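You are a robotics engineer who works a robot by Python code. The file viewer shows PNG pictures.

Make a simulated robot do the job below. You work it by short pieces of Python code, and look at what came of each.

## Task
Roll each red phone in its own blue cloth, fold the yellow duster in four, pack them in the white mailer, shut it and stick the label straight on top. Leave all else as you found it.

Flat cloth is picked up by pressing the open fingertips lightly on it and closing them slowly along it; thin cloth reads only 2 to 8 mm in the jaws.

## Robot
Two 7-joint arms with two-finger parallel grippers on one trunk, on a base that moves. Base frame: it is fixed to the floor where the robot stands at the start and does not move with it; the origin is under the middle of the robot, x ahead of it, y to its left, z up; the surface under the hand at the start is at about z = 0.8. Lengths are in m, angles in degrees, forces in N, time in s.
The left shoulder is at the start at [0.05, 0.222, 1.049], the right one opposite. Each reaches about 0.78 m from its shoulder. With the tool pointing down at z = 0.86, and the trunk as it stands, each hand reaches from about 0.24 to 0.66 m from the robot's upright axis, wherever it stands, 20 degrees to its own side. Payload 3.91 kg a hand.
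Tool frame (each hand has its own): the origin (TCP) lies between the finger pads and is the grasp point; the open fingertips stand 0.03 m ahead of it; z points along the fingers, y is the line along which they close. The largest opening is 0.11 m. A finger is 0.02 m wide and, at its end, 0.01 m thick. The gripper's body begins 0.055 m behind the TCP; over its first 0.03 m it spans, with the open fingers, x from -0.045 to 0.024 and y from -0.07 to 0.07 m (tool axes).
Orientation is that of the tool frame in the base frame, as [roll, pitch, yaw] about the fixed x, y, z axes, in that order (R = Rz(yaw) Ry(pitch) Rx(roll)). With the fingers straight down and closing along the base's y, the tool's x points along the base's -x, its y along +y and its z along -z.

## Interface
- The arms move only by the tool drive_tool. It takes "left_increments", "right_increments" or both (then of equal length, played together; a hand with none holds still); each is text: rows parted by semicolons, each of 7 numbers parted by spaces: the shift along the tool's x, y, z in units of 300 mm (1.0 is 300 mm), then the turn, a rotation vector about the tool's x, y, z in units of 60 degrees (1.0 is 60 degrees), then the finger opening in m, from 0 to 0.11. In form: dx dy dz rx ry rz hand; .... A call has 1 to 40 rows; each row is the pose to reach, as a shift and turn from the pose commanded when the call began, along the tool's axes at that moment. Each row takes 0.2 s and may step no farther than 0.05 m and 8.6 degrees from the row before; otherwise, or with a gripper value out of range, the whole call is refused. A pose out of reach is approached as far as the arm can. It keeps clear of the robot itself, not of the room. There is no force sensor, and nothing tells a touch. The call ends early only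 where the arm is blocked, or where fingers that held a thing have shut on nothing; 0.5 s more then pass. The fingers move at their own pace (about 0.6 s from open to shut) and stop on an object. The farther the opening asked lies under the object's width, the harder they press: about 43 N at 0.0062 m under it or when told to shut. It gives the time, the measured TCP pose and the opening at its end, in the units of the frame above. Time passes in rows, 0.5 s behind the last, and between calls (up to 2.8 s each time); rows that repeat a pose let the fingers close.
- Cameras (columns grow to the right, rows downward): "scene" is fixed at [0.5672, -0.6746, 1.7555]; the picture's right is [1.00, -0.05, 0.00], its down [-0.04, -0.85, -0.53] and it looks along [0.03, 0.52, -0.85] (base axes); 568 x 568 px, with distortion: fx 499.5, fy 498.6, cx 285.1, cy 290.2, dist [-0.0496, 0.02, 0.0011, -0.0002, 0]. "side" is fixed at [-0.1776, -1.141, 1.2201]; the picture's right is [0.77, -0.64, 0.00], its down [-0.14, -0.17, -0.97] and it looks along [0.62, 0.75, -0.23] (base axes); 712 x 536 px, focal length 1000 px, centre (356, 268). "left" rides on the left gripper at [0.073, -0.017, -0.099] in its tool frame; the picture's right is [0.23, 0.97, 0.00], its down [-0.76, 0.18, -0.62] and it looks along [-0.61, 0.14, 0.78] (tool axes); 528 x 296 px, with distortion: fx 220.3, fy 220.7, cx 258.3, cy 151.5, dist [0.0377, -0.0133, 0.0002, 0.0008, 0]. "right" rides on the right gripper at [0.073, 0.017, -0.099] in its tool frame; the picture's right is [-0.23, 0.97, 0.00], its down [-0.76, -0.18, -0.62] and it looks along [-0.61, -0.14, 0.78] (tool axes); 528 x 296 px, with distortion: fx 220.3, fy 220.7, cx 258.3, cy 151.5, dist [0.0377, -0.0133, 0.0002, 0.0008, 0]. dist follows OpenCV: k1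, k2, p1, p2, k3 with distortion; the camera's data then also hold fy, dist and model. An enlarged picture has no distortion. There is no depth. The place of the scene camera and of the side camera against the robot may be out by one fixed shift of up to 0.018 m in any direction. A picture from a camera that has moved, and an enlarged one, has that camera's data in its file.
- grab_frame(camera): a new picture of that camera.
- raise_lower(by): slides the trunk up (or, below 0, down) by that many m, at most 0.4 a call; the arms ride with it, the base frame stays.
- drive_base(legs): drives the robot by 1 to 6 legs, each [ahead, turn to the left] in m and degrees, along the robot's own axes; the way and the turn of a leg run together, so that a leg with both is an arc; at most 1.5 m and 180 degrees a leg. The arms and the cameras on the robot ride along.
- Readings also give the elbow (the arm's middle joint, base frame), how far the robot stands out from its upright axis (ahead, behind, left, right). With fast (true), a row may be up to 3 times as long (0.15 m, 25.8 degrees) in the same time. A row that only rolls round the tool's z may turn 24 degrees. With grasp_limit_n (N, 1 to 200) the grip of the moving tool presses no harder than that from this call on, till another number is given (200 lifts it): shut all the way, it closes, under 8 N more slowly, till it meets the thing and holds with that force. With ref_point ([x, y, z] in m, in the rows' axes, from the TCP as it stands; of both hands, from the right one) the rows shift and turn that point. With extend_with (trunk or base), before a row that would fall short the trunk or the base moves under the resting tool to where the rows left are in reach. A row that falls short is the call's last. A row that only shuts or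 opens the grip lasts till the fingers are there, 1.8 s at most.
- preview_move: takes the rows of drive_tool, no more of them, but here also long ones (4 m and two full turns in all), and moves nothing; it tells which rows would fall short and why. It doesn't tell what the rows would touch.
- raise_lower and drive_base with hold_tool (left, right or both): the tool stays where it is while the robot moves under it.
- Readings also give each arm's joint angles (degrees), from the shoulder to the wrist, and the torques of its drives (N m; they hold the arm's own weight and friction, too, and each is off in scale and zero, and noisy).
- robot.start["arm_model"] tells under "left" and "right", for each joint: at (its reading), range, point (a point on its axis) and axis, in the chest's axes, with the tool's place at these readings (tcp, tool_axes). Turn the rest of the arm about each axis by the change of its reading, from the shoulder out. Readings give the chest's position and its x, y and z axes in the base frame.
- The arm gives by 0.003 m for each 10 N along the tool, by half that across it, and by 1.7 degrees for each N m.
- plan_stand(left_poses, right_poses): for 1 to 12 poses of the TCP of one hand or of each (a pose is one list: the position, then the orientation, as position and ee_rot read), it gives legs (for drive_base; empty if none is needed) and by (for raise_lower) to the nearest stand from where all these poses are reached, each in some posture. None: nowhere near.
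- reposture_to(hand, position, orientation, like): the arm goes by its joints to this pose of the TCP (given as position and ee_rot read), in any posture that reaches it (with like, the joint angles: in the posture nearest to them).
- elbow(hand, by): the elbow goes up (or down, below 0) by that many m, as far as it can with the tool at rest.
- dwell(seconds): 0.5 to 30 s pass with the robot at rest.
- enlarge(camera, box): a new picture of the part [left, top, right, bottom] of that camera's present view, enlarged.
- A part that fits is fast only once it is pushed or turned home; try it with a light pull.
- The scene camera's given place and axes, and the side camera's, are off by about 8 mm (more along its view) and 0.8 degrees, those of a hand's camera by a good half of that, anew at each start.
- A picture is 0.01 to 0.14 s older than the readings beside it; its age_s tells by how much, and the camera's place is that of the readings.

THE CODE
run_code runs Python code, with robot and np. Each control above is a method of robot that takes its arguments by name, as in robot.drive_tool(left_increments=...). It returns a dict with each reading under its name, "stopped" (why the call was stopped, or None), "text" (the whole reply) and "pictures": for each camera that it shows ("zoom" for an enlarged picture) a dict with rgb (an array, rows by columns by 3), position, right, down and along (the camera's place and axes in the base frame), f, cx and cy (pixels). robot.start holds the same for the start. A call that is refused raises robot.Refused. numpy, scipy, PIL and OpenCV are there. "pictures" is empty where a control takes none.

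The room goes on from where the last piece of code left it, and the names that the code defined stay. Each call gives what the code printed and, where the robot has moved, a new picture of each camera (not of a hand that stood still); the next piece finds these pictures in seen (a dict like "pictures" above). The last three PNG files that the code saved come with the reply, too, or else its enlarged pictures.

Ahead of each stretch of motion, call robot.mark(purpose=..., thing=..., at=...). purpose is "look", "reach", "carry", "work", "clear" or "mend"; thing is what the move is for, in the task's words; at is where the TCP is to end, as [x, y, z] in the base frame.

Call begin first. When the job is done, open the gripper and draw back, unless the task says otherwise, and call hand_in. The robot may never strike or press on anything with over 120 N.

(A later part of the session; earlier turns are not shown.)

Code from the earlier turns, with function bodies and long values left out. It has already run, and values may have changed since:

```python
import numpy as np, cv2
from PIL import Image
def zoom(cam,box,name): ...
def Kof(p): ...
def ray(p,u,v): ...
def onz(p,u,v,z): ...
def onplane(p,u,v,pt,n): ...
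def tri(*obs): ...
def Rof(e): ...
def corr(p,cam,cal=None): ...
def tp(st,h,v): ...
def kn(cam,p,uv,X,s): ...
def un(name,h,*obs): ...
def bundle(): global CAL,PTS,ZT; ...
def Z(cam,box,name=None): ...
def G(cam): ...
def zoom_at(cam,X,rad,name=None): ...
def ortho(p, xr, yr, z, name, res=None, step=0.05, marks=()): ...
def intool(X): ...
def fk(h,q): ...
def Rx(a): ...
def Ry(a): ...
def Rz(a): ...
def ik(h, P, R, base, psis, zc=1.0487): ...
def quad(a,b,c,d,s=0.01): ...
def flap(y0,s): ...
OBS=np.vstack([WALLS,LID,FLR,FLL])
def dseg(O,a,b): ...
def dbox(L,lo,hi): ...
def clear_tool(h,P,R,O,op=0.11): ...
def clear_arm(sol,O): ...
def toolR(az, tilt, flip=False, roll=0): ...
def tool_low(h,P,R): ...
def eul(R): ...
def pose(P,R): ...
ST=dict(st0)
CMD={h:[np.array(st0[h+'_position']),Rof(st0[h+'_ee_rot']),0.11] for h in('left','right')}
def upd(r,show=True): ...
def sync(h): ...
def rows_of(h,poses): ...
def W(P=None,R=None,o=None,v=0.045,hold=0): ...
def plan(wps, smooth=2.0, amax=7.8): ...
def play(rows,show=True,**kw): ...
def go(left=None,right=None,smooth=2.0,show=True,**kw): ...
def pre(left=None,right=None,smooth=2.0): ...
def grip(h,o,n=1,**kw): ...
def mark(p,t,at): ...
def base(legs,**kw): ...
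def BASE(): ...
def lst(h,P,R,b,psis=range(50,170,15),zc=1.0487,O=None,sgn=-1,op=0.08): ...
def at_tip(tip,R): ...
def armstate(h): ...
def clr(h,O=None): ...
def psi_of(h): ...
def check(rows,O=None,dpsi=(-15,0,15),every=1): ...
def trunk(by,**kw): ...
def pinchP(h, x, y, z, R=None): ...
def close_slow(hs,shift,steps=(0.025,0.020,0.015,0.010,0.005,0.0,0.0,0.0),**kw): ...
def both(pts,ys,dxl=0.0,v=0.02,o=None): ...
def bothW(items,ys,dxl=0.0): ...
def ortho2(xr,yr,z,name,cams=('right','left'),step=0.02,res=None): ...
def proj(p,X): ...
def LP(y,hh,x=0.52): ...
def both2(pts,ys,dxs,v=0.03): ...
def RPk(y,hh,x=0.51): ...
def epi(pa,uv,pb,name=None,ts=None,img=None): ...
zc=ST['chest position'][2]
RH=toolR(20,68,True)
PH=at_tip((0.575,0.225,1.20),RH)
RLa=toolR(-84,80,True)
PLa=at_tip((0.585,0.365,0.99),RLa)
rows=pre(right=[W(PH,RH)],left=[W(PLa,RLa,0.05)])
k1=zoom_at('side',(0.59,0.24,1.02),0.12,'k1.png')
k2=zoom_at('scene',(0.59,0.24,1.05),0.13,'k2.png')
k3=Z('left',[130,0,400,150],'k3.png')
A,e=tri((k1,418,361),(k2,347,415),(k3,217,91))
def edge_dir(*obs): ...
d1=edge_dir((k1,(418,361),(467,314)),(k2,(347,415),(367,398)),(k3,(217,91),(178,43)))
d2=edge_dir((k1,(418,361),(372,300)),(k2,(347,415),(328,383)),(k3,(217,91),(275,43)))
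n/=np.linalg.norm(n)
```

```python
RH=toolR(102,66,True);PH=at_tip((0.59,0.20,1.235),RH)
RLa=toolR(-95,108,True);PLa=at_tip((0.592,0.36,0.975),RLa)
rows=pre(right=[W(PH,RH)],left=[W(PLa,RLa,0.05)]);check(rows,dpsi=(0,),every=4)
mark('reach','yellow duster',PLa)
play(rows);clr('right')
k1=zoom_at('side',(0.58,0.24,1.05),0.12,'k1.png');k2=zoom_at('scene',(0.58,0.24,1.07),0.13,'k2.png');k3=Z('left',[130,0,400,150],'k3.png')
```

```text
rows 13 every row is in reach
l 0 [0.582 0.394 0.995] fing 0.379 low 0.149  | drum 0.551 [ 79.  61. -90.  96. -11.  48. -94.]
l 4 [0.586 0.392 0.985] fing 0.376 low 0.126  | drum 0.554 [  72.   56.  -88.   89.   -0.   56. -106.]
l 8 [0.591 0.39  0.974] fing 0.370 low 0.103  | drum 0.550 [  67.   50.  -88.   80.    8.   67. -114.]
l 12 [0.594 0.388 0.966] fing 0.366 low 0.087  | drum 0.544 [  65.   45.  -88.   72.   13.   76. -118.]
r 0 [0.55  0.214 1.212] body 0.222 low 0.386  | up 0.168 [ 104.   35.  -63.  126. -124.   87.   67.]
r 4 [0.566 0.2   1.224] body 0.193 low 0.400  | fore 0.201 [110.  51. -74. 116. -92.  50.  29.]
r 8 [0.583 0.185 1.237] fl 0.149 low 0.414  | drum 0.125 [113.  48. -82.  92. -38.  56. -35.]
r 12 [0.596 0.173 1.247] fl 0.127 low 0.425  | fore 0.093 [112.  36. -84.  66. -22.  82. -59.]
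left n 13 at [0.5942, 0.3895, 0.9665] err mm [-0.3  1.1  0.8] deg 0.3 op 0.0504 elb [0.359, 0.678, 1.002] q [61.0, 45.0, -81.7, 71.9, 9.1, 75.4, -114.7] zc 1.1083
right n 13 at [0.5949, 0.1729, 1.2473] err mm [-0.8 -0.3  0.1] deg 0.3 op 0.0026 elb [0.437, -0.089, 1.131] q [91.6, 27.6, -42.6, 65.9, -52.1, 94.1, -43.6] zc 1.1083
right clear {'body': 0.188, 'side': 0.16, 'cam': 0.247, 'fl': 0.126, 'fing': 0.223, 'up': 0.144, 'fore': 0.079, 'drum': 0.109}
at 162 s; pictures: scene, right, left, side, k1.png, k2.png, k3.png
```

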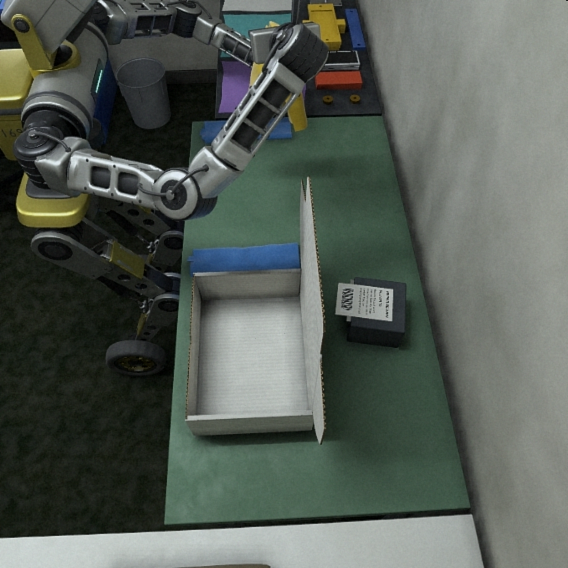

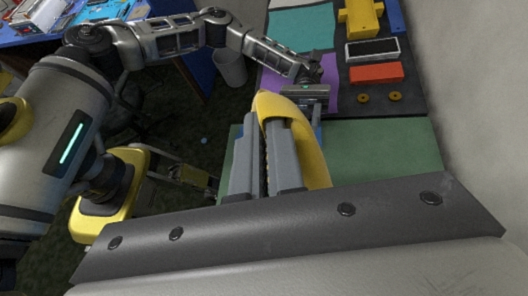

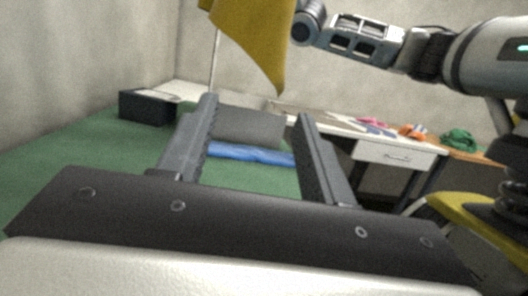

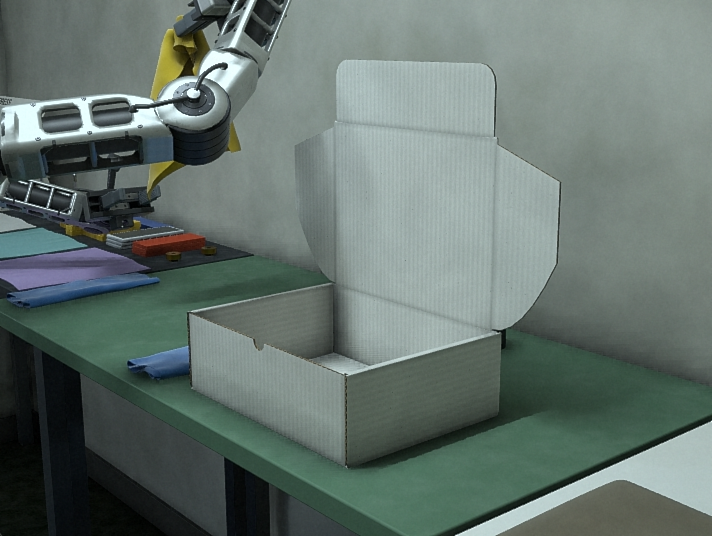

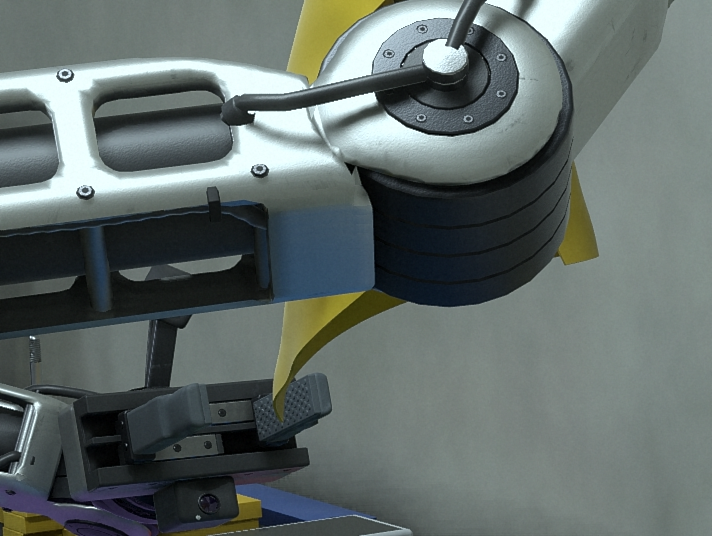

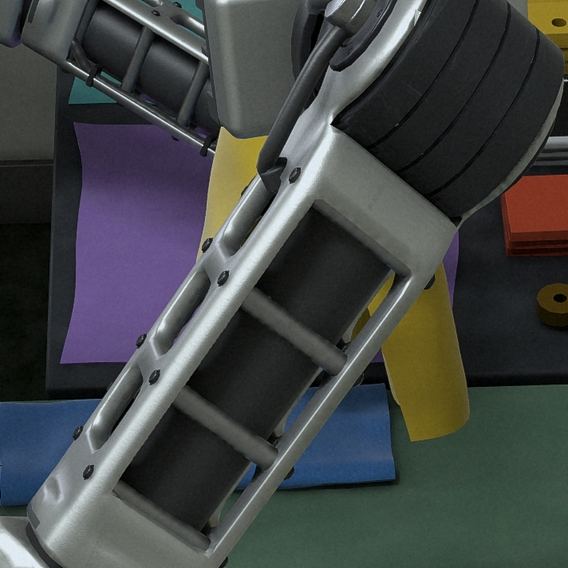

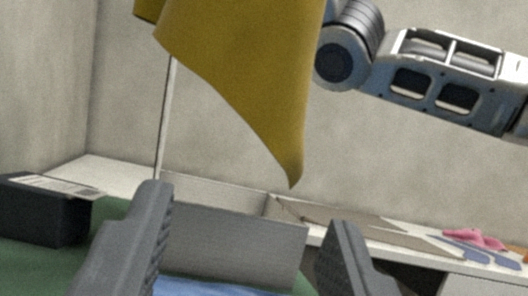

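```python
A,e=tri((k1,279,422),(k3,290,188));print(A,e)
RLa=toolR(-103,110,True)
# pad point 8 mm behind the tip and 3 mm to the camera side takes the cloth 12 mm above its tip
PLg=A+[0,0,0.011]-RLa[:,2]*0.021-RLa[:,0]*0.002
print(PLg)
rows=pre(left=[W(PLg-RLa[:,2]*0.06+[0,0,-0.005],RLa,0.046,v=0.03),W(PLg,v=0.018)],smooth=1.5)
mark('reach','yellow duster',PLg)
play(rows)
k1=zoom_at('side',A+[0,0,0.01],0.05,'k1.png');k3=Z('left',[170,30,350,170],'k3.png')
```

```text
[0.5567 0.274  0.9811] [0.0021, 0.0021]
[0.561  0.2926 0.983 ]
rows 7 every row is in reach
left n 7 at [0.5608, 0.2925, 0.9834] err mm [-0.2 -0.1  0.4] deg 0.2 op 0.0476 elb [0.384, 0.643, 0.993] q [61.9, 36.6, -82.6, 79.1, 8.0, 67.7, -114.7] zc 1.1087
at 167 s; pictures: scene, left, side, k1.png, k3.png
```

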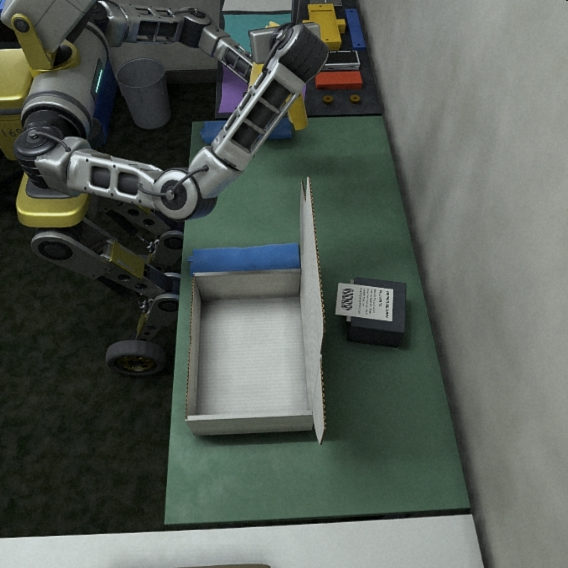

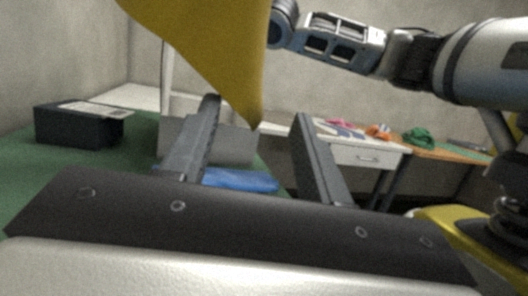

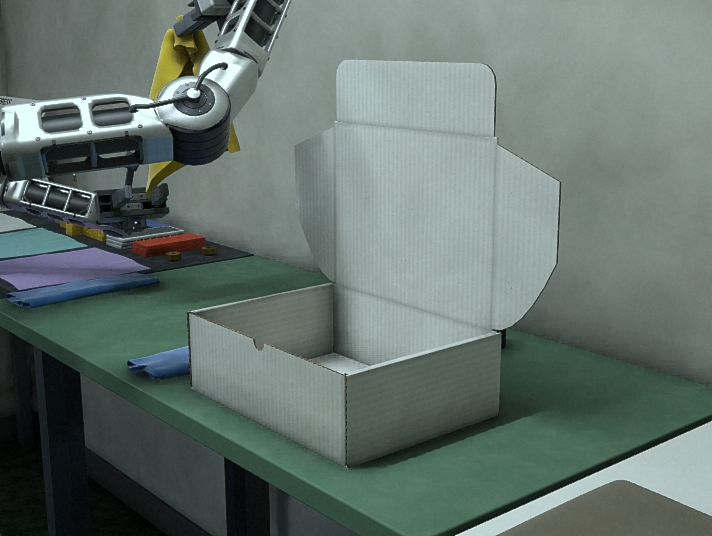

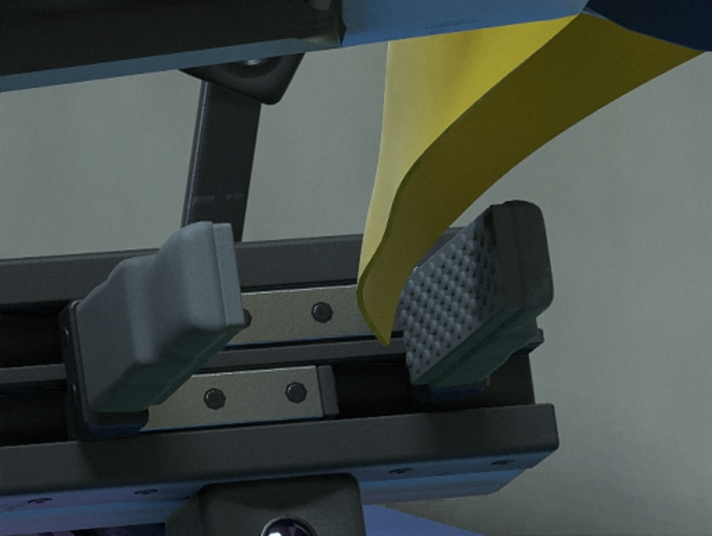

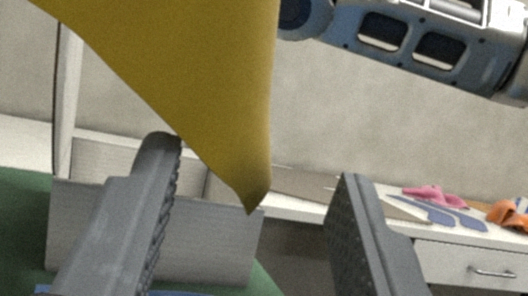

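```python
A2,e=tri((k1,387,345),(k3,249,214))
def intool(h,X): return Rof(ST[h+'_ee_rot']).T@(np.array(X)-np.array(ST[h+'_position']))
print(A2,e,intool('left',A2))
t=intool('left',A2)
if abs(t[2]-0.018)>0.005 or abs(t[0]+0.008)>0.004:
    d=RLa@np.array([t[0]+0.008,0,t[2]-0.018]);print('shift',d);play({'left':[(CMD['left'][0]+d,RLa,0.04)]})
play({'left':[(CMD['left'][0],RLa,o) for o in(0.03,0.018,0.008,0.0,0.0,0.0)]},grasp_limit_n=25)
k1=zoom_at('side',A+[0,0,0.01],0.05,'k1.png');k3=Z('left',[170,30,350,170],'k3.png')
```

```text
[0.5521 0.2561 0.9808] [0.0005, 0.0005] [-0.0152  0.0004  0.0343]
shift [-0.004  -0.0173 -0.0012]
left n 1 at [0.5575, 0.2754, 0.9822] err mm [0.5 0.1 0.4] deg 0.2 op 0.0404 elb [0.387, 0.635, 0.989] q [61.4, 34.8, -82.3, 79.6, 7.6, 65.4, -115.2] zc 1.1087
left n 6 at [0.5569, 0.2754, 0.9821] err mm [-0.1  0.1  0.3] deg 0.2 op 0.0018 elb [0.387, 0.635, 0.988] q [61.3, 34.9, -82.3, 79.8, 7.5, 65.3, -115.2] zc 1.1087
at 170 s; pictures: scene, left, side, k1.png, k3.png
```

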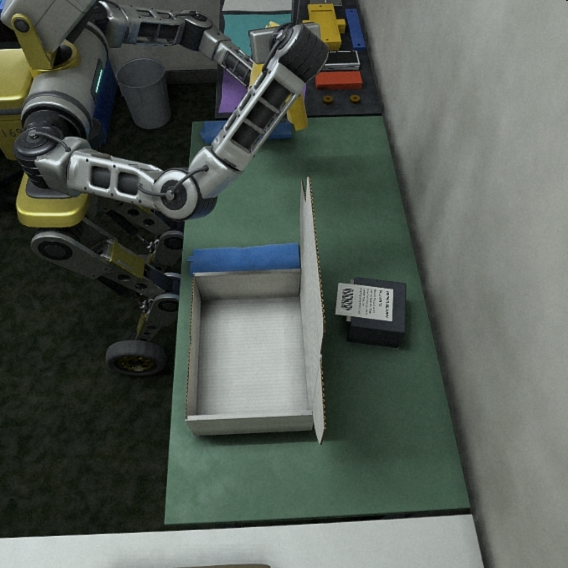

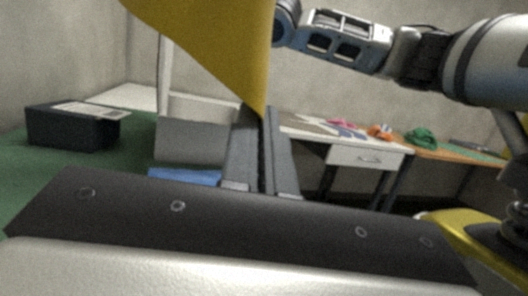

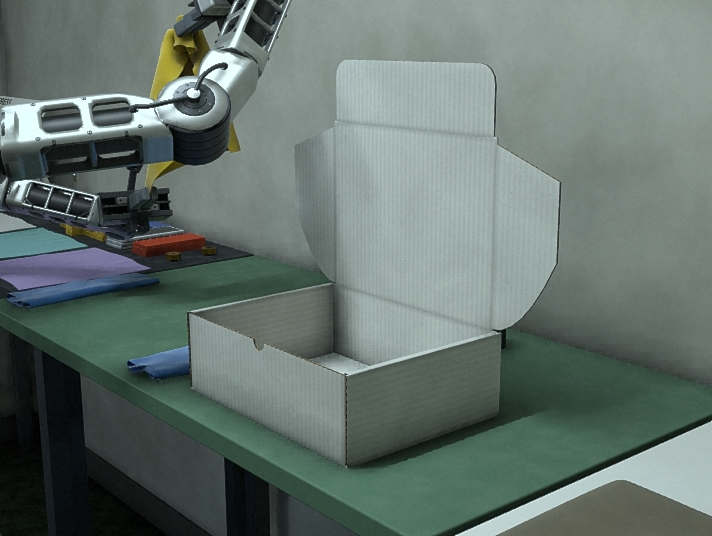

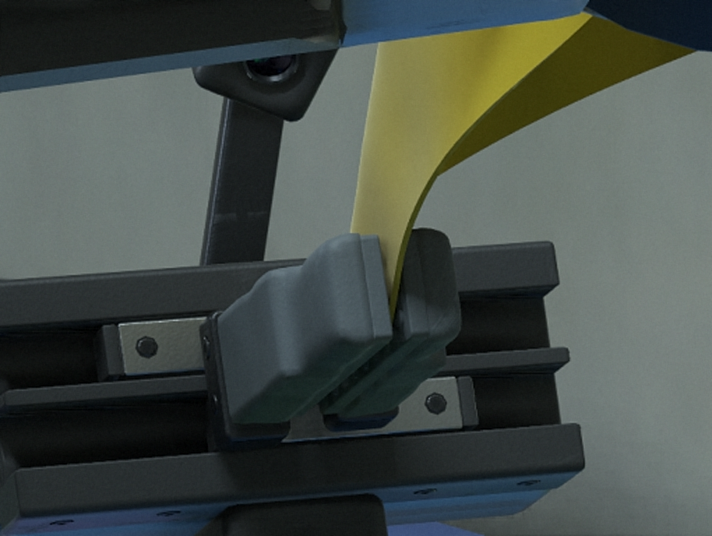

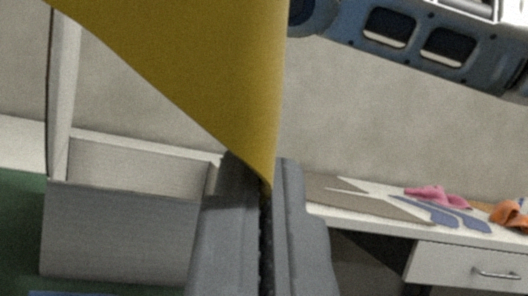

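```python
RL1=toolR(-90,75,True);RL2=toolR(-90,42,True);RR1=toolR(95,50,True);RR2=toolR(88,35,True)
rows=pre(left=[W(at_tip((0.555,0.31,1.12),RL1),RL1),W(at_tip((0.56,0.29,1.235),RL2),RL2)],right=[W(at_tip((0.555,0.16,1.16),RR1),RR1),W(at_tip((0.53,0.17,1.07),RR2),RR2)])
check(rows,dpsi=(0,),every=3)
mark('carry','yellow duster',at_tip((0.56,0.29,1.235),RL2))
play(rows);clr('right')
```

```text
rows 12 every row is in reach
l 0 [0.557 0.278 0.989] fing 0.266 low 0.110  | drum 0.430 [  62.   36.  -82.   82.    6.   63. -113.]
l 3 [0.556 0.311 1.063] fing 0.300 low 0.205  | drum 0.473 [ 74.  50. -77.  98. -11.  49. -87.]
l 6 [0.556 0.334 1.147] fing 0.328 low 0.319  | drum 0.504 [ 96.  52. -79. 100. -33.  54. -52.]
l 9 [0.559 0.316 1.231] fing 0.335 low 0.437  | drum 0.508 [114.  37. -78.  82. -44.  78. -34.]
r 0 [0.594 0.171 1.244] fl 0.126 low 0.423  | fore 0.080 [ 91.  28. -42.  67. -53.  94. -43.]
r 3 [0.574 0.153 1.209] fl 0.118 low 0.401  | fore 0.085 [ 87.  33. -40.  79. -59.  96. -37.]
r 6 [0.553 0.14  1.166] fl 0.122 low 0.374  | fore 0.100 [ 81.  37. -37.  91. -67.  99. -30.]
r 9 [0.535 0.15  1.112] side 0.121 low 0.335  | up 0.090 [ 73.  35. -34. 103. -77. 102. -21.]
left n 12 at [0.5599, 0.3106, 1.2577] err mm [-0.1  0.5  0.4] deg 0.2 op 0.0018 elb [0.357, 0.612, 1.291] q [134.1, 29.9, -103.5, 73.2, -26.5, 79.1, -43.5] zc 1.1083
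right n 12 at [0.5294, 0.1532, 1.0949] err mm [0.  0.4 0.3] deg 0.3 op 0.0026 elb [0.392, -0.16, 1.097] q [84.1, 44.3, -53.8, 105.3, -70.3, 90.1, -22.4] zc 1.1083
right clear {'body': 0.122, 'side': 0.124, 'cam': 0.22, 'fl': 0.148, 'fing': 0.164, 'up': 0.135, 'fore': 0.138, 'drum': 0.137}
at 173 s; pictures: scene, right, left, side
```

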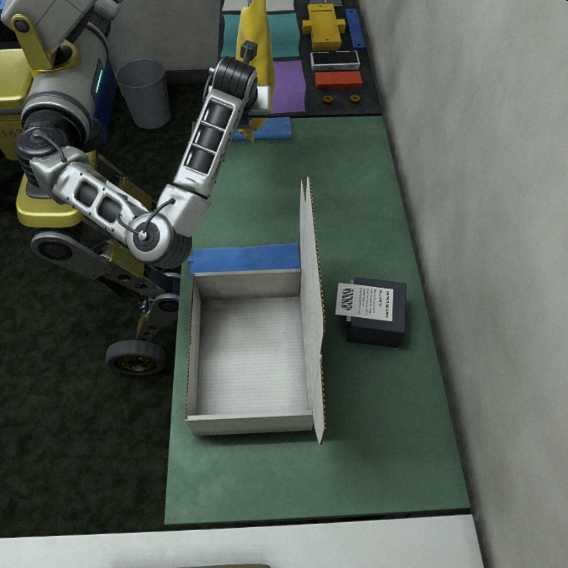

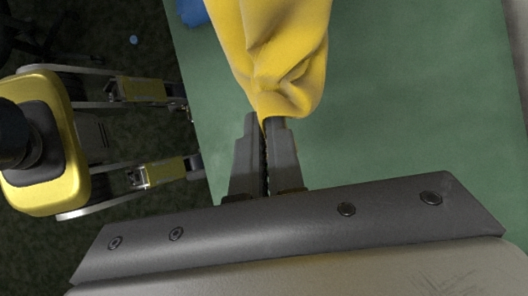

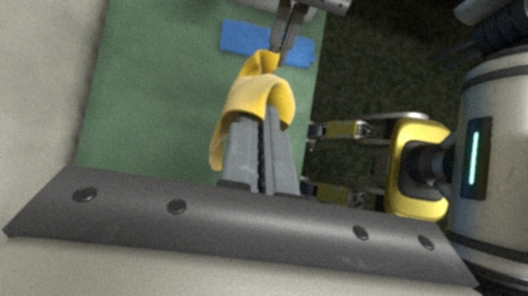

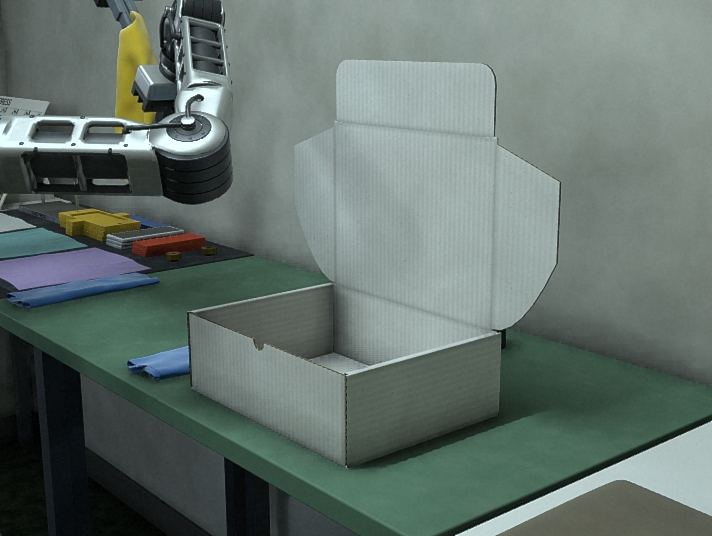

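```python
RL2=toolR(-90,45,True);RR2=toolR(82,92,True)
Pr=CMD['right'][0]
rows=pre(left=[W(),W(),W(at_tip((0.57,0.335,1.29),RL2),RL2)],right=[W(o=0.04,hold=2),W(Pr+[-0.005,-0.03,0.01],v=0.02),W(at_tip((0.525,0.17,1.03),RR2),RR2,0.05)],smooth=1.5)
check({'right':rows['right']},dpsi=(0,),every=3)
mark('reach','yellow duster',at_tip((0.525,0.17,1.03),RR2))
play(rows,grasp_limit_n=25);clr('right')
k1=zoom_at('side',(0.57,0.32,1.08),0.22,'k1.png');k2=zoom_at('scene',(0.57,0.32,1.05),0.17,'k2.png');k3=Z('right',[130,0,400,150],'k3.png')
```

```text
rows 13 every row is in reach
r 0 [0.529 0.153 1.095] body 0.121 low 0.323  | up 0.135 [ 84.  45. -54. 106. -70.  90. -22.]
r 3 [0.526 0.133 1.101] body 0.111 low 0.329  | drum 0.124 [ 84.  48. -53. 106. -68.  91. -24.]
r 6 [0.523 0.128 1.08 ] body 0.076 low 0.279  | drum 0.094 [ 69.  58. -46. 112. -62.  73. -33.]
r 9 [0.522 0.135 1.051] body 0.067 low 0.213  | drum 0.084 [ 42.  61. -34. 116. -52.  53. -51.]
r 12 [0.521 0.14  1.029] body 0.073 low 0.168  | fore 0.055 [ 27.  58. -30. 115. -36.  44. -74.]
left n 13 at [0.5695, 0.3565, 1.3116] err mm [-0.5  0.3  0.4] deg 0.2 op 0.0018 elb [0.353, 0.609, 1.298] q [135.7, 29.3, -102.6, 59.1, -23.3, 90.7, -47.5] zc 1.1088
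right n 13 at [0.521, 0.1399, 1.0289] err mm [ 0.2 -0.4 -0.1] deg 0.3 op 0.0486 elb [0.261, -0.208, 0.963] q [26.5, 56.7, -28.8, 115.0, -37.6, 44.6, -72.6] zc 1.1088
right clear {'body': 0.073, 'side': 0.119, 'cam': 0.099, 'fl': 0.093, 'fing': 0.126, 'up': 0.105, 'fore': 0.053, 'drum': 0.068}
at 178 s; pictures: scene, right, left, side, k1.png, k2.png, k3.png
```

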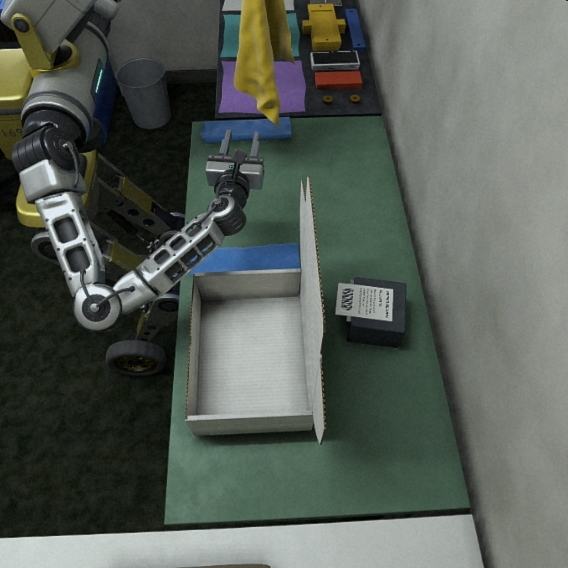

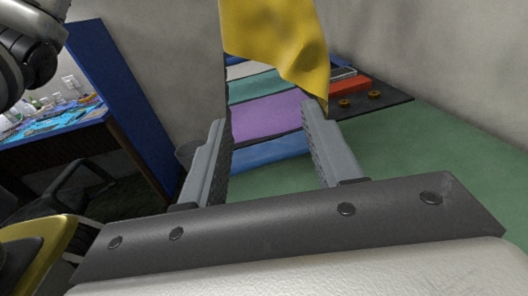

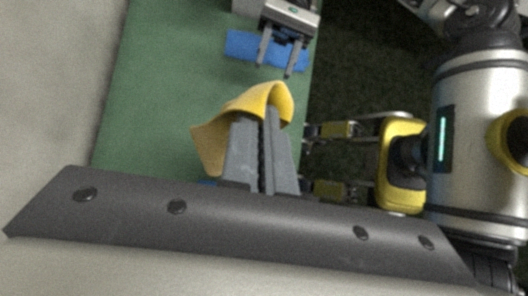

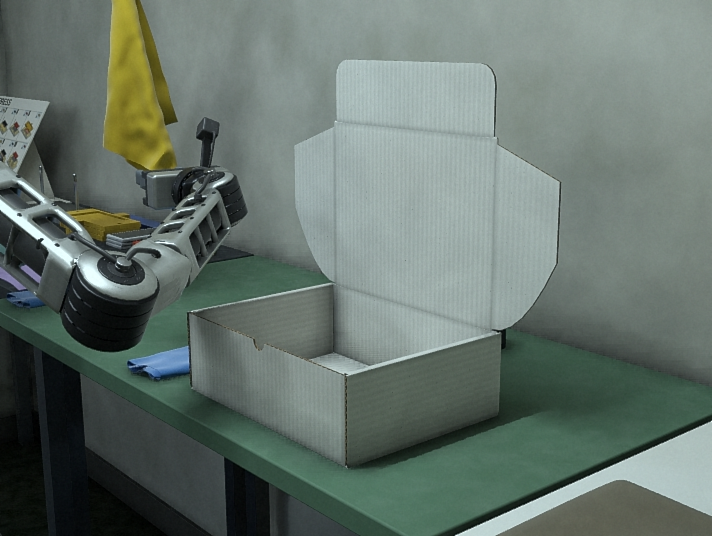

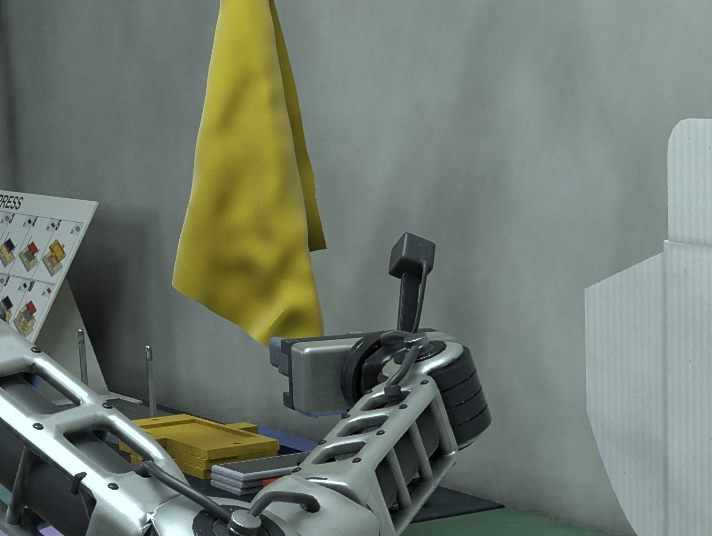

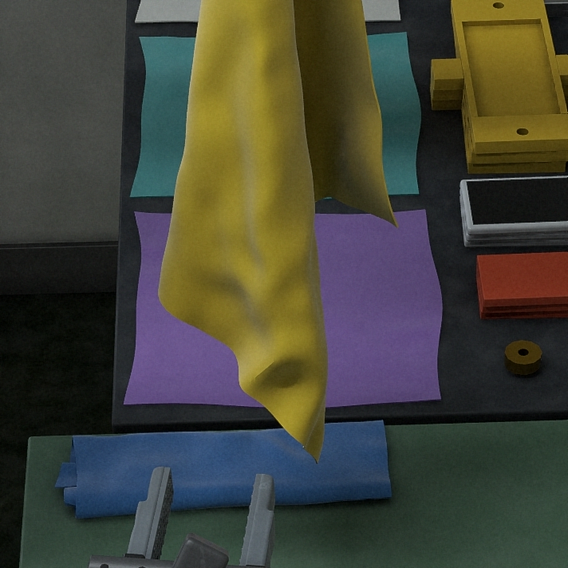

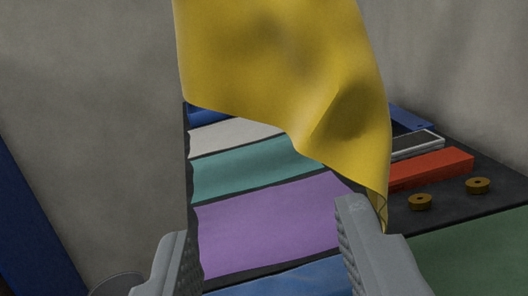

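```python
tipL=tp(ST,'left',[0,0,0.02])
D,e=tri((k1,326,249),(k2,398,227));print('D',D,e,np.linalg.norm(D-tipL))
Bt,e=tri((k2,318,463),(k3,386,232));print('bottom',Bt,e,np.linalg.norm(Bt-tipL))
F,e=tri((k1,174,286),(k2,160,303),(k3,183,100));print('fold',F,e,np.linalg.norm(F-tipL))
pl=G('left');print(proj(pl,[D,Bt,F]))
k4=zoom_at('side',D,0.06,'k4.png');k5=zoom_at('scene',D,0.06,'k5.png');k6=Z('left',[160,50,330,200],'k6.png')
```

```text
D [0.6353 0.3405 1.0818] [0.0066, 0.0066] 0.22545106334431594
bottom [0.5874 0.2302 0.9871] [0.0034, 0.0034] 0.33045084404072816
fold [0.494  0.3147 1.0574] [0.0143, 0.0091, 0.0111] 0.25314785625785796
[[194.1654 144.2383]
 [234.2153 101.1897]
 [280.6861 146.0428]]
at 181 s; pictures: k4.png, k5.png, k6.png
```

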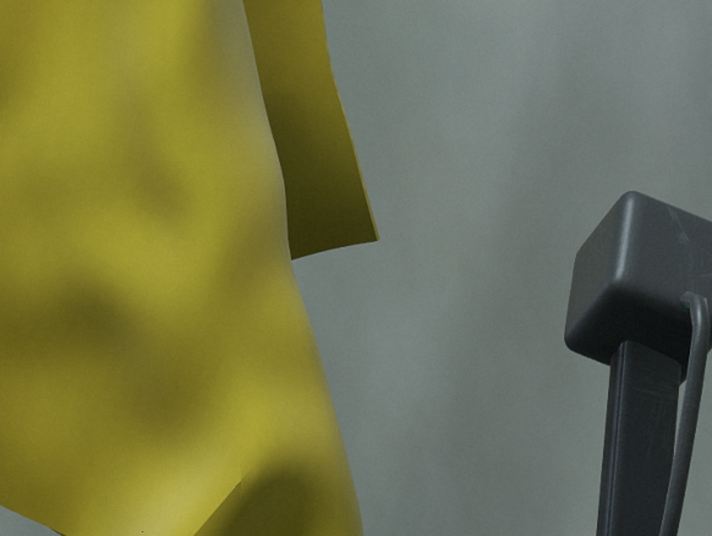

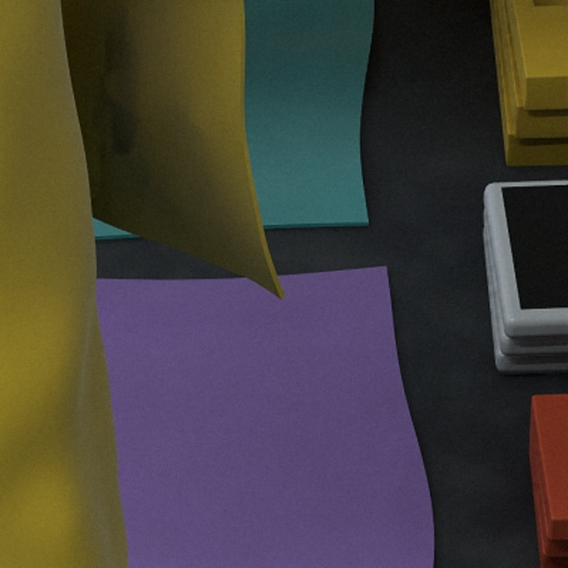

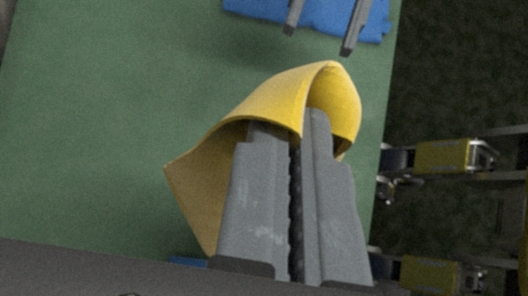

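```python
D,e=tri((k4,379,240),(k5,283,298),(k6,163,166));print('D',D,e,np.linalg.norm(D-tipL))
d1=edge_dir((k4,(379,240),(350,140)),(k5,(283,298),(255,200)))
d2=edge_dir((k4,(379,240),(320,251)),(k5,(283,298),(190,252)),(k6,(163,166),(190,220)))
print(d1,d2)
k2=zoom_at('scene',(0.57,0.32,1.05),0.17,'k2.png');k3=Z('right',[130,0,400,150],'k3.png');k1=zoom_at('side',(0.57,0.32,1.12),0.2,'k1.png')
```

```text
D [0.6347 0.3269 1.0897] [0.001, 0.0013, 0.0022] 0.21831077386354394
[-0.2612  0.0056  0.9653] [ 0.5761 -0.7964  0.1839]
at 183 s; pictures: k2.png, k3.png, k1.png
```

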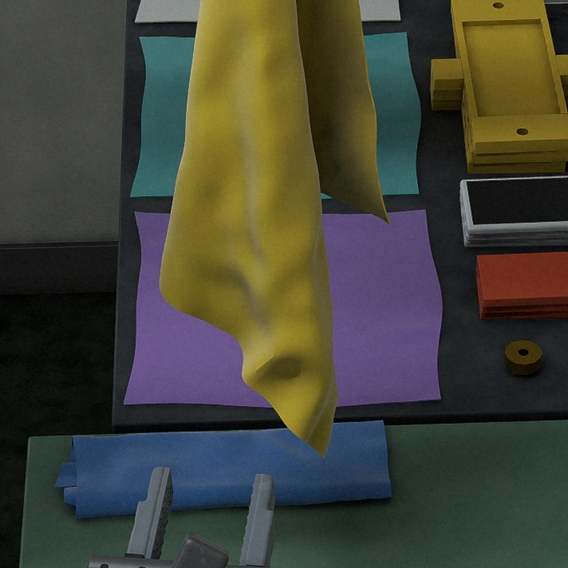

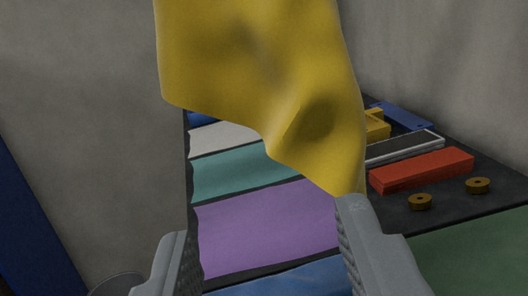

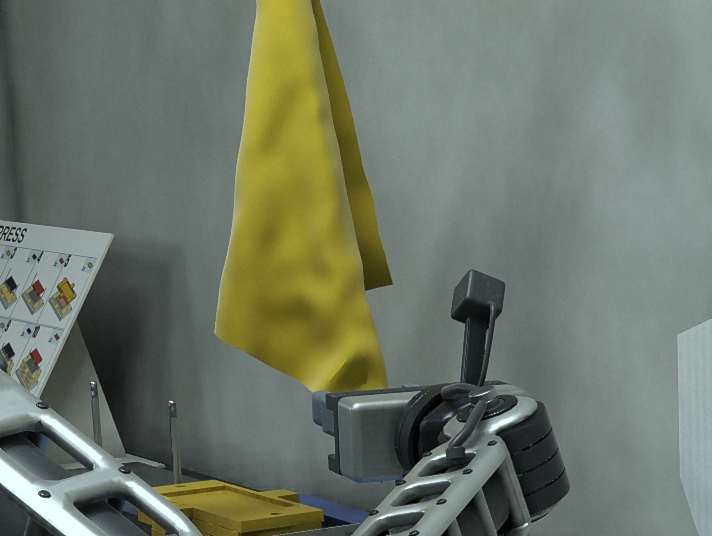

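```python
RL2=toolR(-102,45,True);RR2=toolR(110,90,True)
PLh=at_tip((0.505,0.36,1.28),RL2)
rows=pre(left=[W(PLh,RL2,v=0.02),W()],right=[W(at_tip((0.605,0.20,1.07),RR2),RR2),W(at_tip((0.597,0.262,1.085),RR2),o=0.045,v=0.025)])
check({'right':rows['right']},dpsi=(0,),every=3)
mark('reach','yellow duster',at_tip((0.597,0.262,1.085),RR2))
play(rows);clr('right')
k1=zoom_at('side',(0.565,0.34,1.09),0.09,'k1.png');k2=zoom_at('scene',(0.565,0.33,1.08),0.10,'k2.png');k3=Z('right',[130,0,400,150],'k3.png')
```

```text
rows 9 every row is in reach
r 0 [0.527 0.142 1.032] body 0.067 low 0.171  | fore 0.053 [ 30.  56. -31. 113. -36.  47. -73.]
r 3 [0.59  0.163 1.059] fl -0.028 low 0.200  | drum -0.038 [ 61.  42. -53.  82. -27.  72. -78.]
r 6 [0.61  0.214 1.08 ] fl 0.025 low 0.222  | fore -0.017 [ 71.  30. -59.  68. -26.  79. -78.]
left n 9 at [0.5091, 0.3811, 1.302] err mm [-0.3  0.4  0.8] deg 0.4 op 0.0018 elb [0.331, 0.65, 1.287] q [137.1, 38.4, -100.2, 71.9, -20.0, 94.2, -51.8] zc 1.1091
right n 9 at [0.6073, 0.2336, 1.0852] err mm [ 0.  -0.2  0.2] deg 0.1 op 0.0456 elb [0.425, -0.066, 0.999] q [64.0, 22.9, -44.2, 68.4, -40.4, 81.3, -69.9] zc 1.1091
right clear {'body': 0.137, 'side': 0.131, 'cam': 0.146, 'fl': 0.042, 'fing': 0.187, 'up': 0.041, 'fore': 0.003, 'drum': 0.03}
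at 185 s; pictures: scene, right, left, side, k1.png, k2.png, k3.png
```

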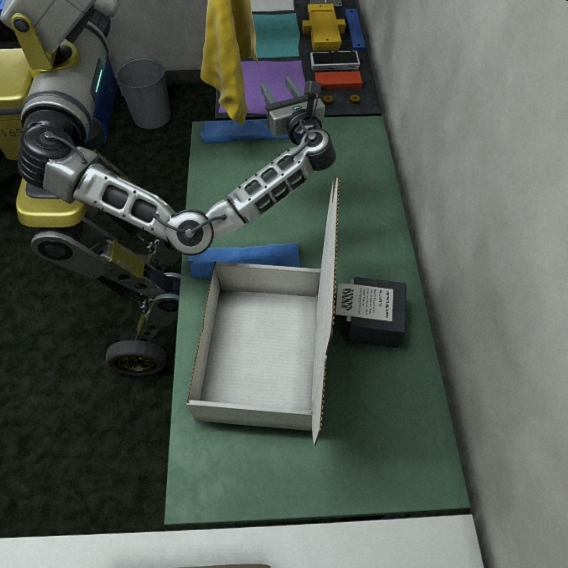

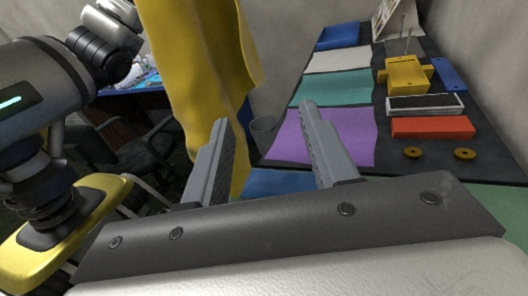

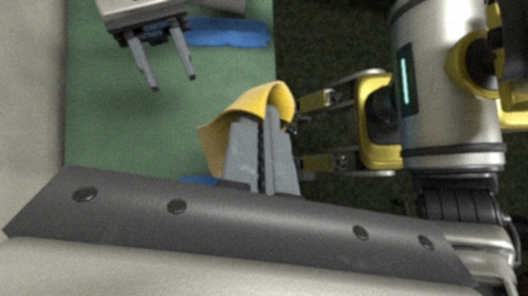

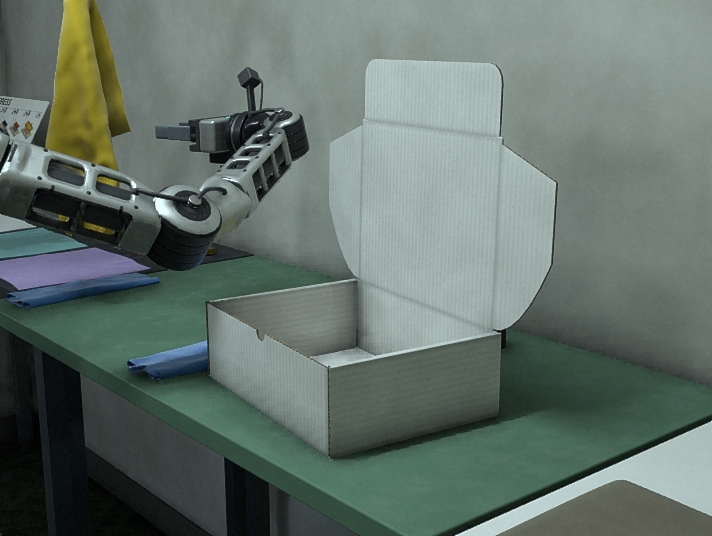

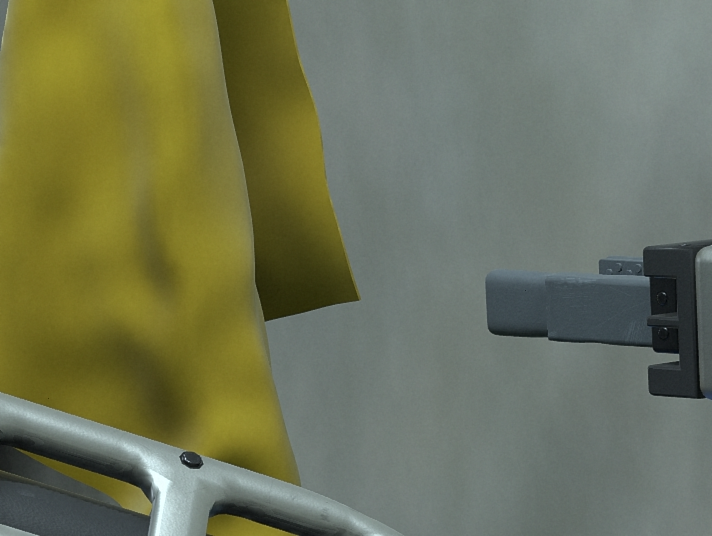

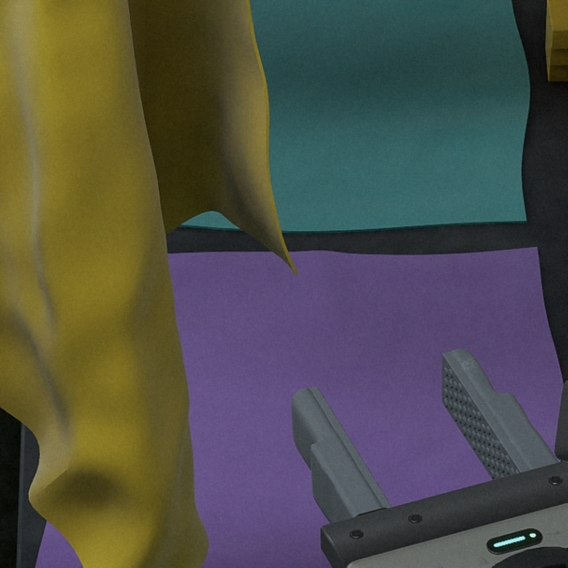

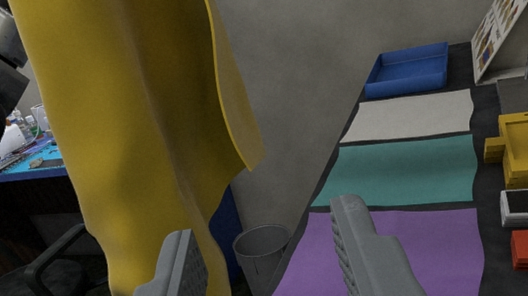

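```python
m1=Z('scene',[175,245,365,450],'m1.png');m2=Z('side',[190,250,520,470],'m2.png');m3=Z('scene',[320,260,420,360],'m3.png')
```

```text
at 187 s; pictures: m1.png, m2.png, m3.png
```

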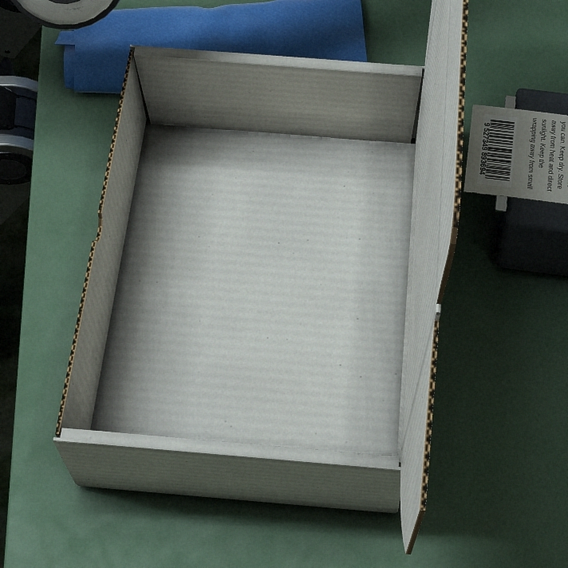

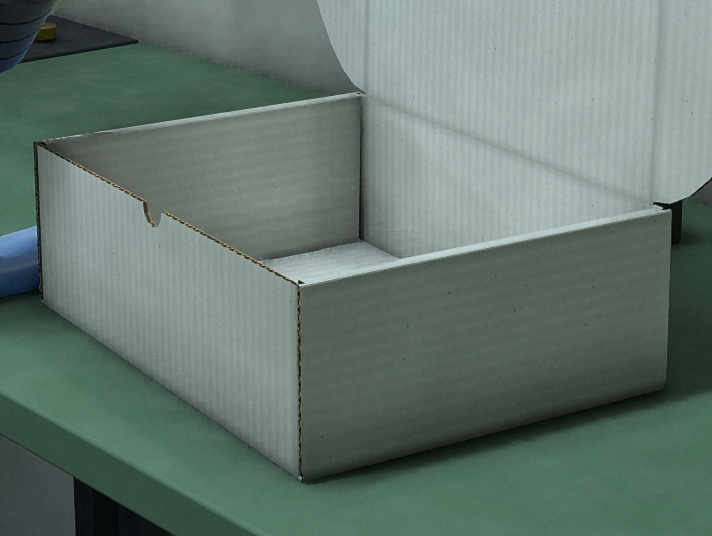

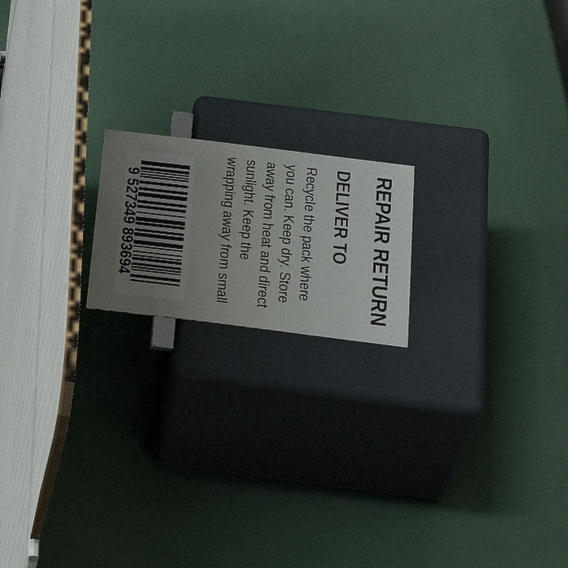

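```python
OBS0=OBS.copy();REF=np.array([PTS[k][:2] for k in('bFRt','bFLt','bBLt','bBRt')]);REF=np.array([[0.4158,-0.4032],[0.4137,-0.0955],[0.6351,-0.0985],[0.637,-0.4018]])
def set_box(cs,idx=(0,1,2,3)):
    global OBS,BOXT
    a=REF[list(idx)];b=np.array(cs)[:,:2];a0,b0=a.mean(0),b.mean(0);H=(a-a0).T@(b-b0);th=np.degrees(np.arctan2(H[0,1]-H[1,0],H[0,0]+H[1,1]))
    Q=Rz(th);t=np.append(b0,0)-Q@np.append(a0,0);BOXT=(Q,t,th);OBS=OBS0@Q.T+t
    print('box turn %.1f'%th,'centre',(Q@np.append(REF.mean(0),0)+t)[:2],'was',REF.mean(0),'res',np.abs((np.c_[a,np.zeros(len(a))]@Q.T+t)[:,:2]-b).max())
cs=[tri((m1,*a),(m2,*b)) for a,b in(((55,438),(300,285)),((130,45),(35,142)),((423,68),(361,93)),((400,466),(670,210)))];print(cs)
set_box([c[0] for c in cs])
def minclear(rows,O=None,dpsi=(-12,0,12),skip=()):
    O=OBS if O is None else O;worst=(9,None)
    for h,v in rows.items():
        p0=psi_of(h)
        for i,(P,R,o) in enumerate(v):
            c=dict(clear_tool(h,P,R,O,o))
            for s in ik(h,P,R,BASE(),[p0+d for d in dpsi],ST['chest position'][2]):
                for k,x in clear_arm(s,O).items(): c[k]=min(c.get(k,9),x)
            c['table']=tool_low(h,P,R)
            for k in skip: c.pop(k,None)
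            k=min(c,key=c.get)
            if c[k]<worst[0]: worst=(round(float(c[k]),3),h,i,k)
    return worst
def safe(rows,margin=0.008,O=None,skip=(),**kw):
    w=minclear(rows,O,skip=skip);print('min clearance',w)
    if w[0]<margin: raise RuntimeError('too close: %s'%(w,))
    return play(rows,**kw)
k1=zoom_at('side',(0.565,0.34,1.09),0.09);k2=zoom_at('scene',(0.565,0.33,1.08),0.10);k3=Z('right',[130,0,400,150])
Image.fromarray(k1['rgb']).save('k1.png');Image.fromarray(k2['rgb']).save('k2.png');Image.fromarray(k3['rgb']).save('k3.png')
```

```text
[(array([ 0.4168, -0.3733,  0.9015]), [0.0002, 0.0002]), (array([ 0.4554, -0.0687,  0.9015]), [0.0004, 0.0004]), (array([ 0.6754, -0.1009,  0.903 ]), [0.0011, 0.0011]), (array([ 0.6367, -0.4025,  0.9028]), [0.0014, 0.0014])]
box turn -7.7 centre [ 0.5461 -0.2364] was [ 0.5254 -0.2498] res 0.0005830580440071009
at 187 s; pictures: k1.png, k2.png, k3.png
```

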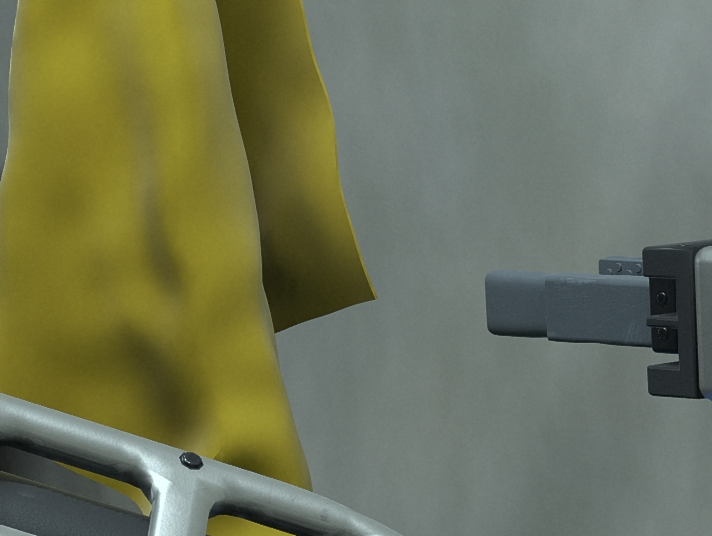

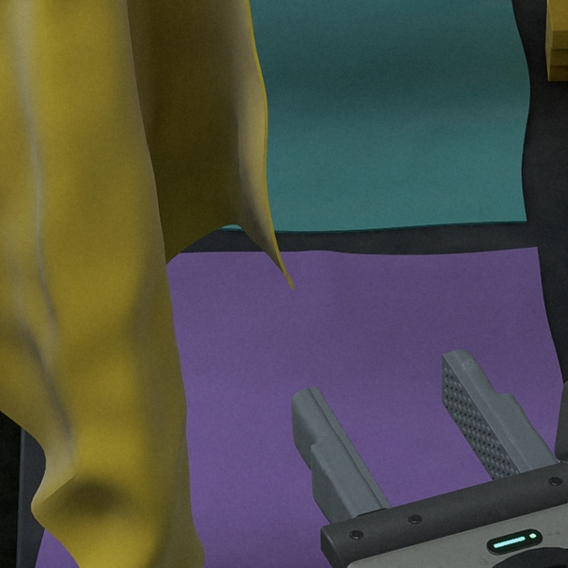

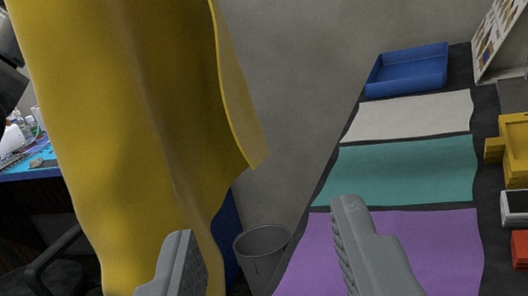

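```python
D,e=tri((k1,376,298),(k2,293,290),(k3,254,169));print(D,e)
RR2=toolR(108,92,True)
PD=D-RR2@np.array([-0.007,0,0.010])
rows=plan({'right':[W(PD-RR2[:,2]*0.04,RR2,0.04,v=0.025),W(PD,v=0.015)]},1.5)
mark('reach','yellow duster',PD)
safe(rows)
k1=zoom_at('side',D,0.05,'k1.png');k2=zoom_at('scene',D,0.05,'k2.png');k3=Z('right',[170,50,350,190],'k3.png')
```

```text
[0.5668 0.3304 1.081 ] [0.0009, 0.0011, 0.0006]
min clearance (0.018, 'right', 2, 'up')
right n 7 at [0.5694, 0.3209, 1.0881] err mm [-0.6  0.3  0.5] deg 0.3 op 0.0396 elb [0.425, -0.038, 0.979] q [60.4, 17.3, -47.4, 80.1, -45.5, 64.7, -65.6] zc 1.1091
at 189 s; pictures: scene, right, side, k1.png, k2.png, k3.png
```

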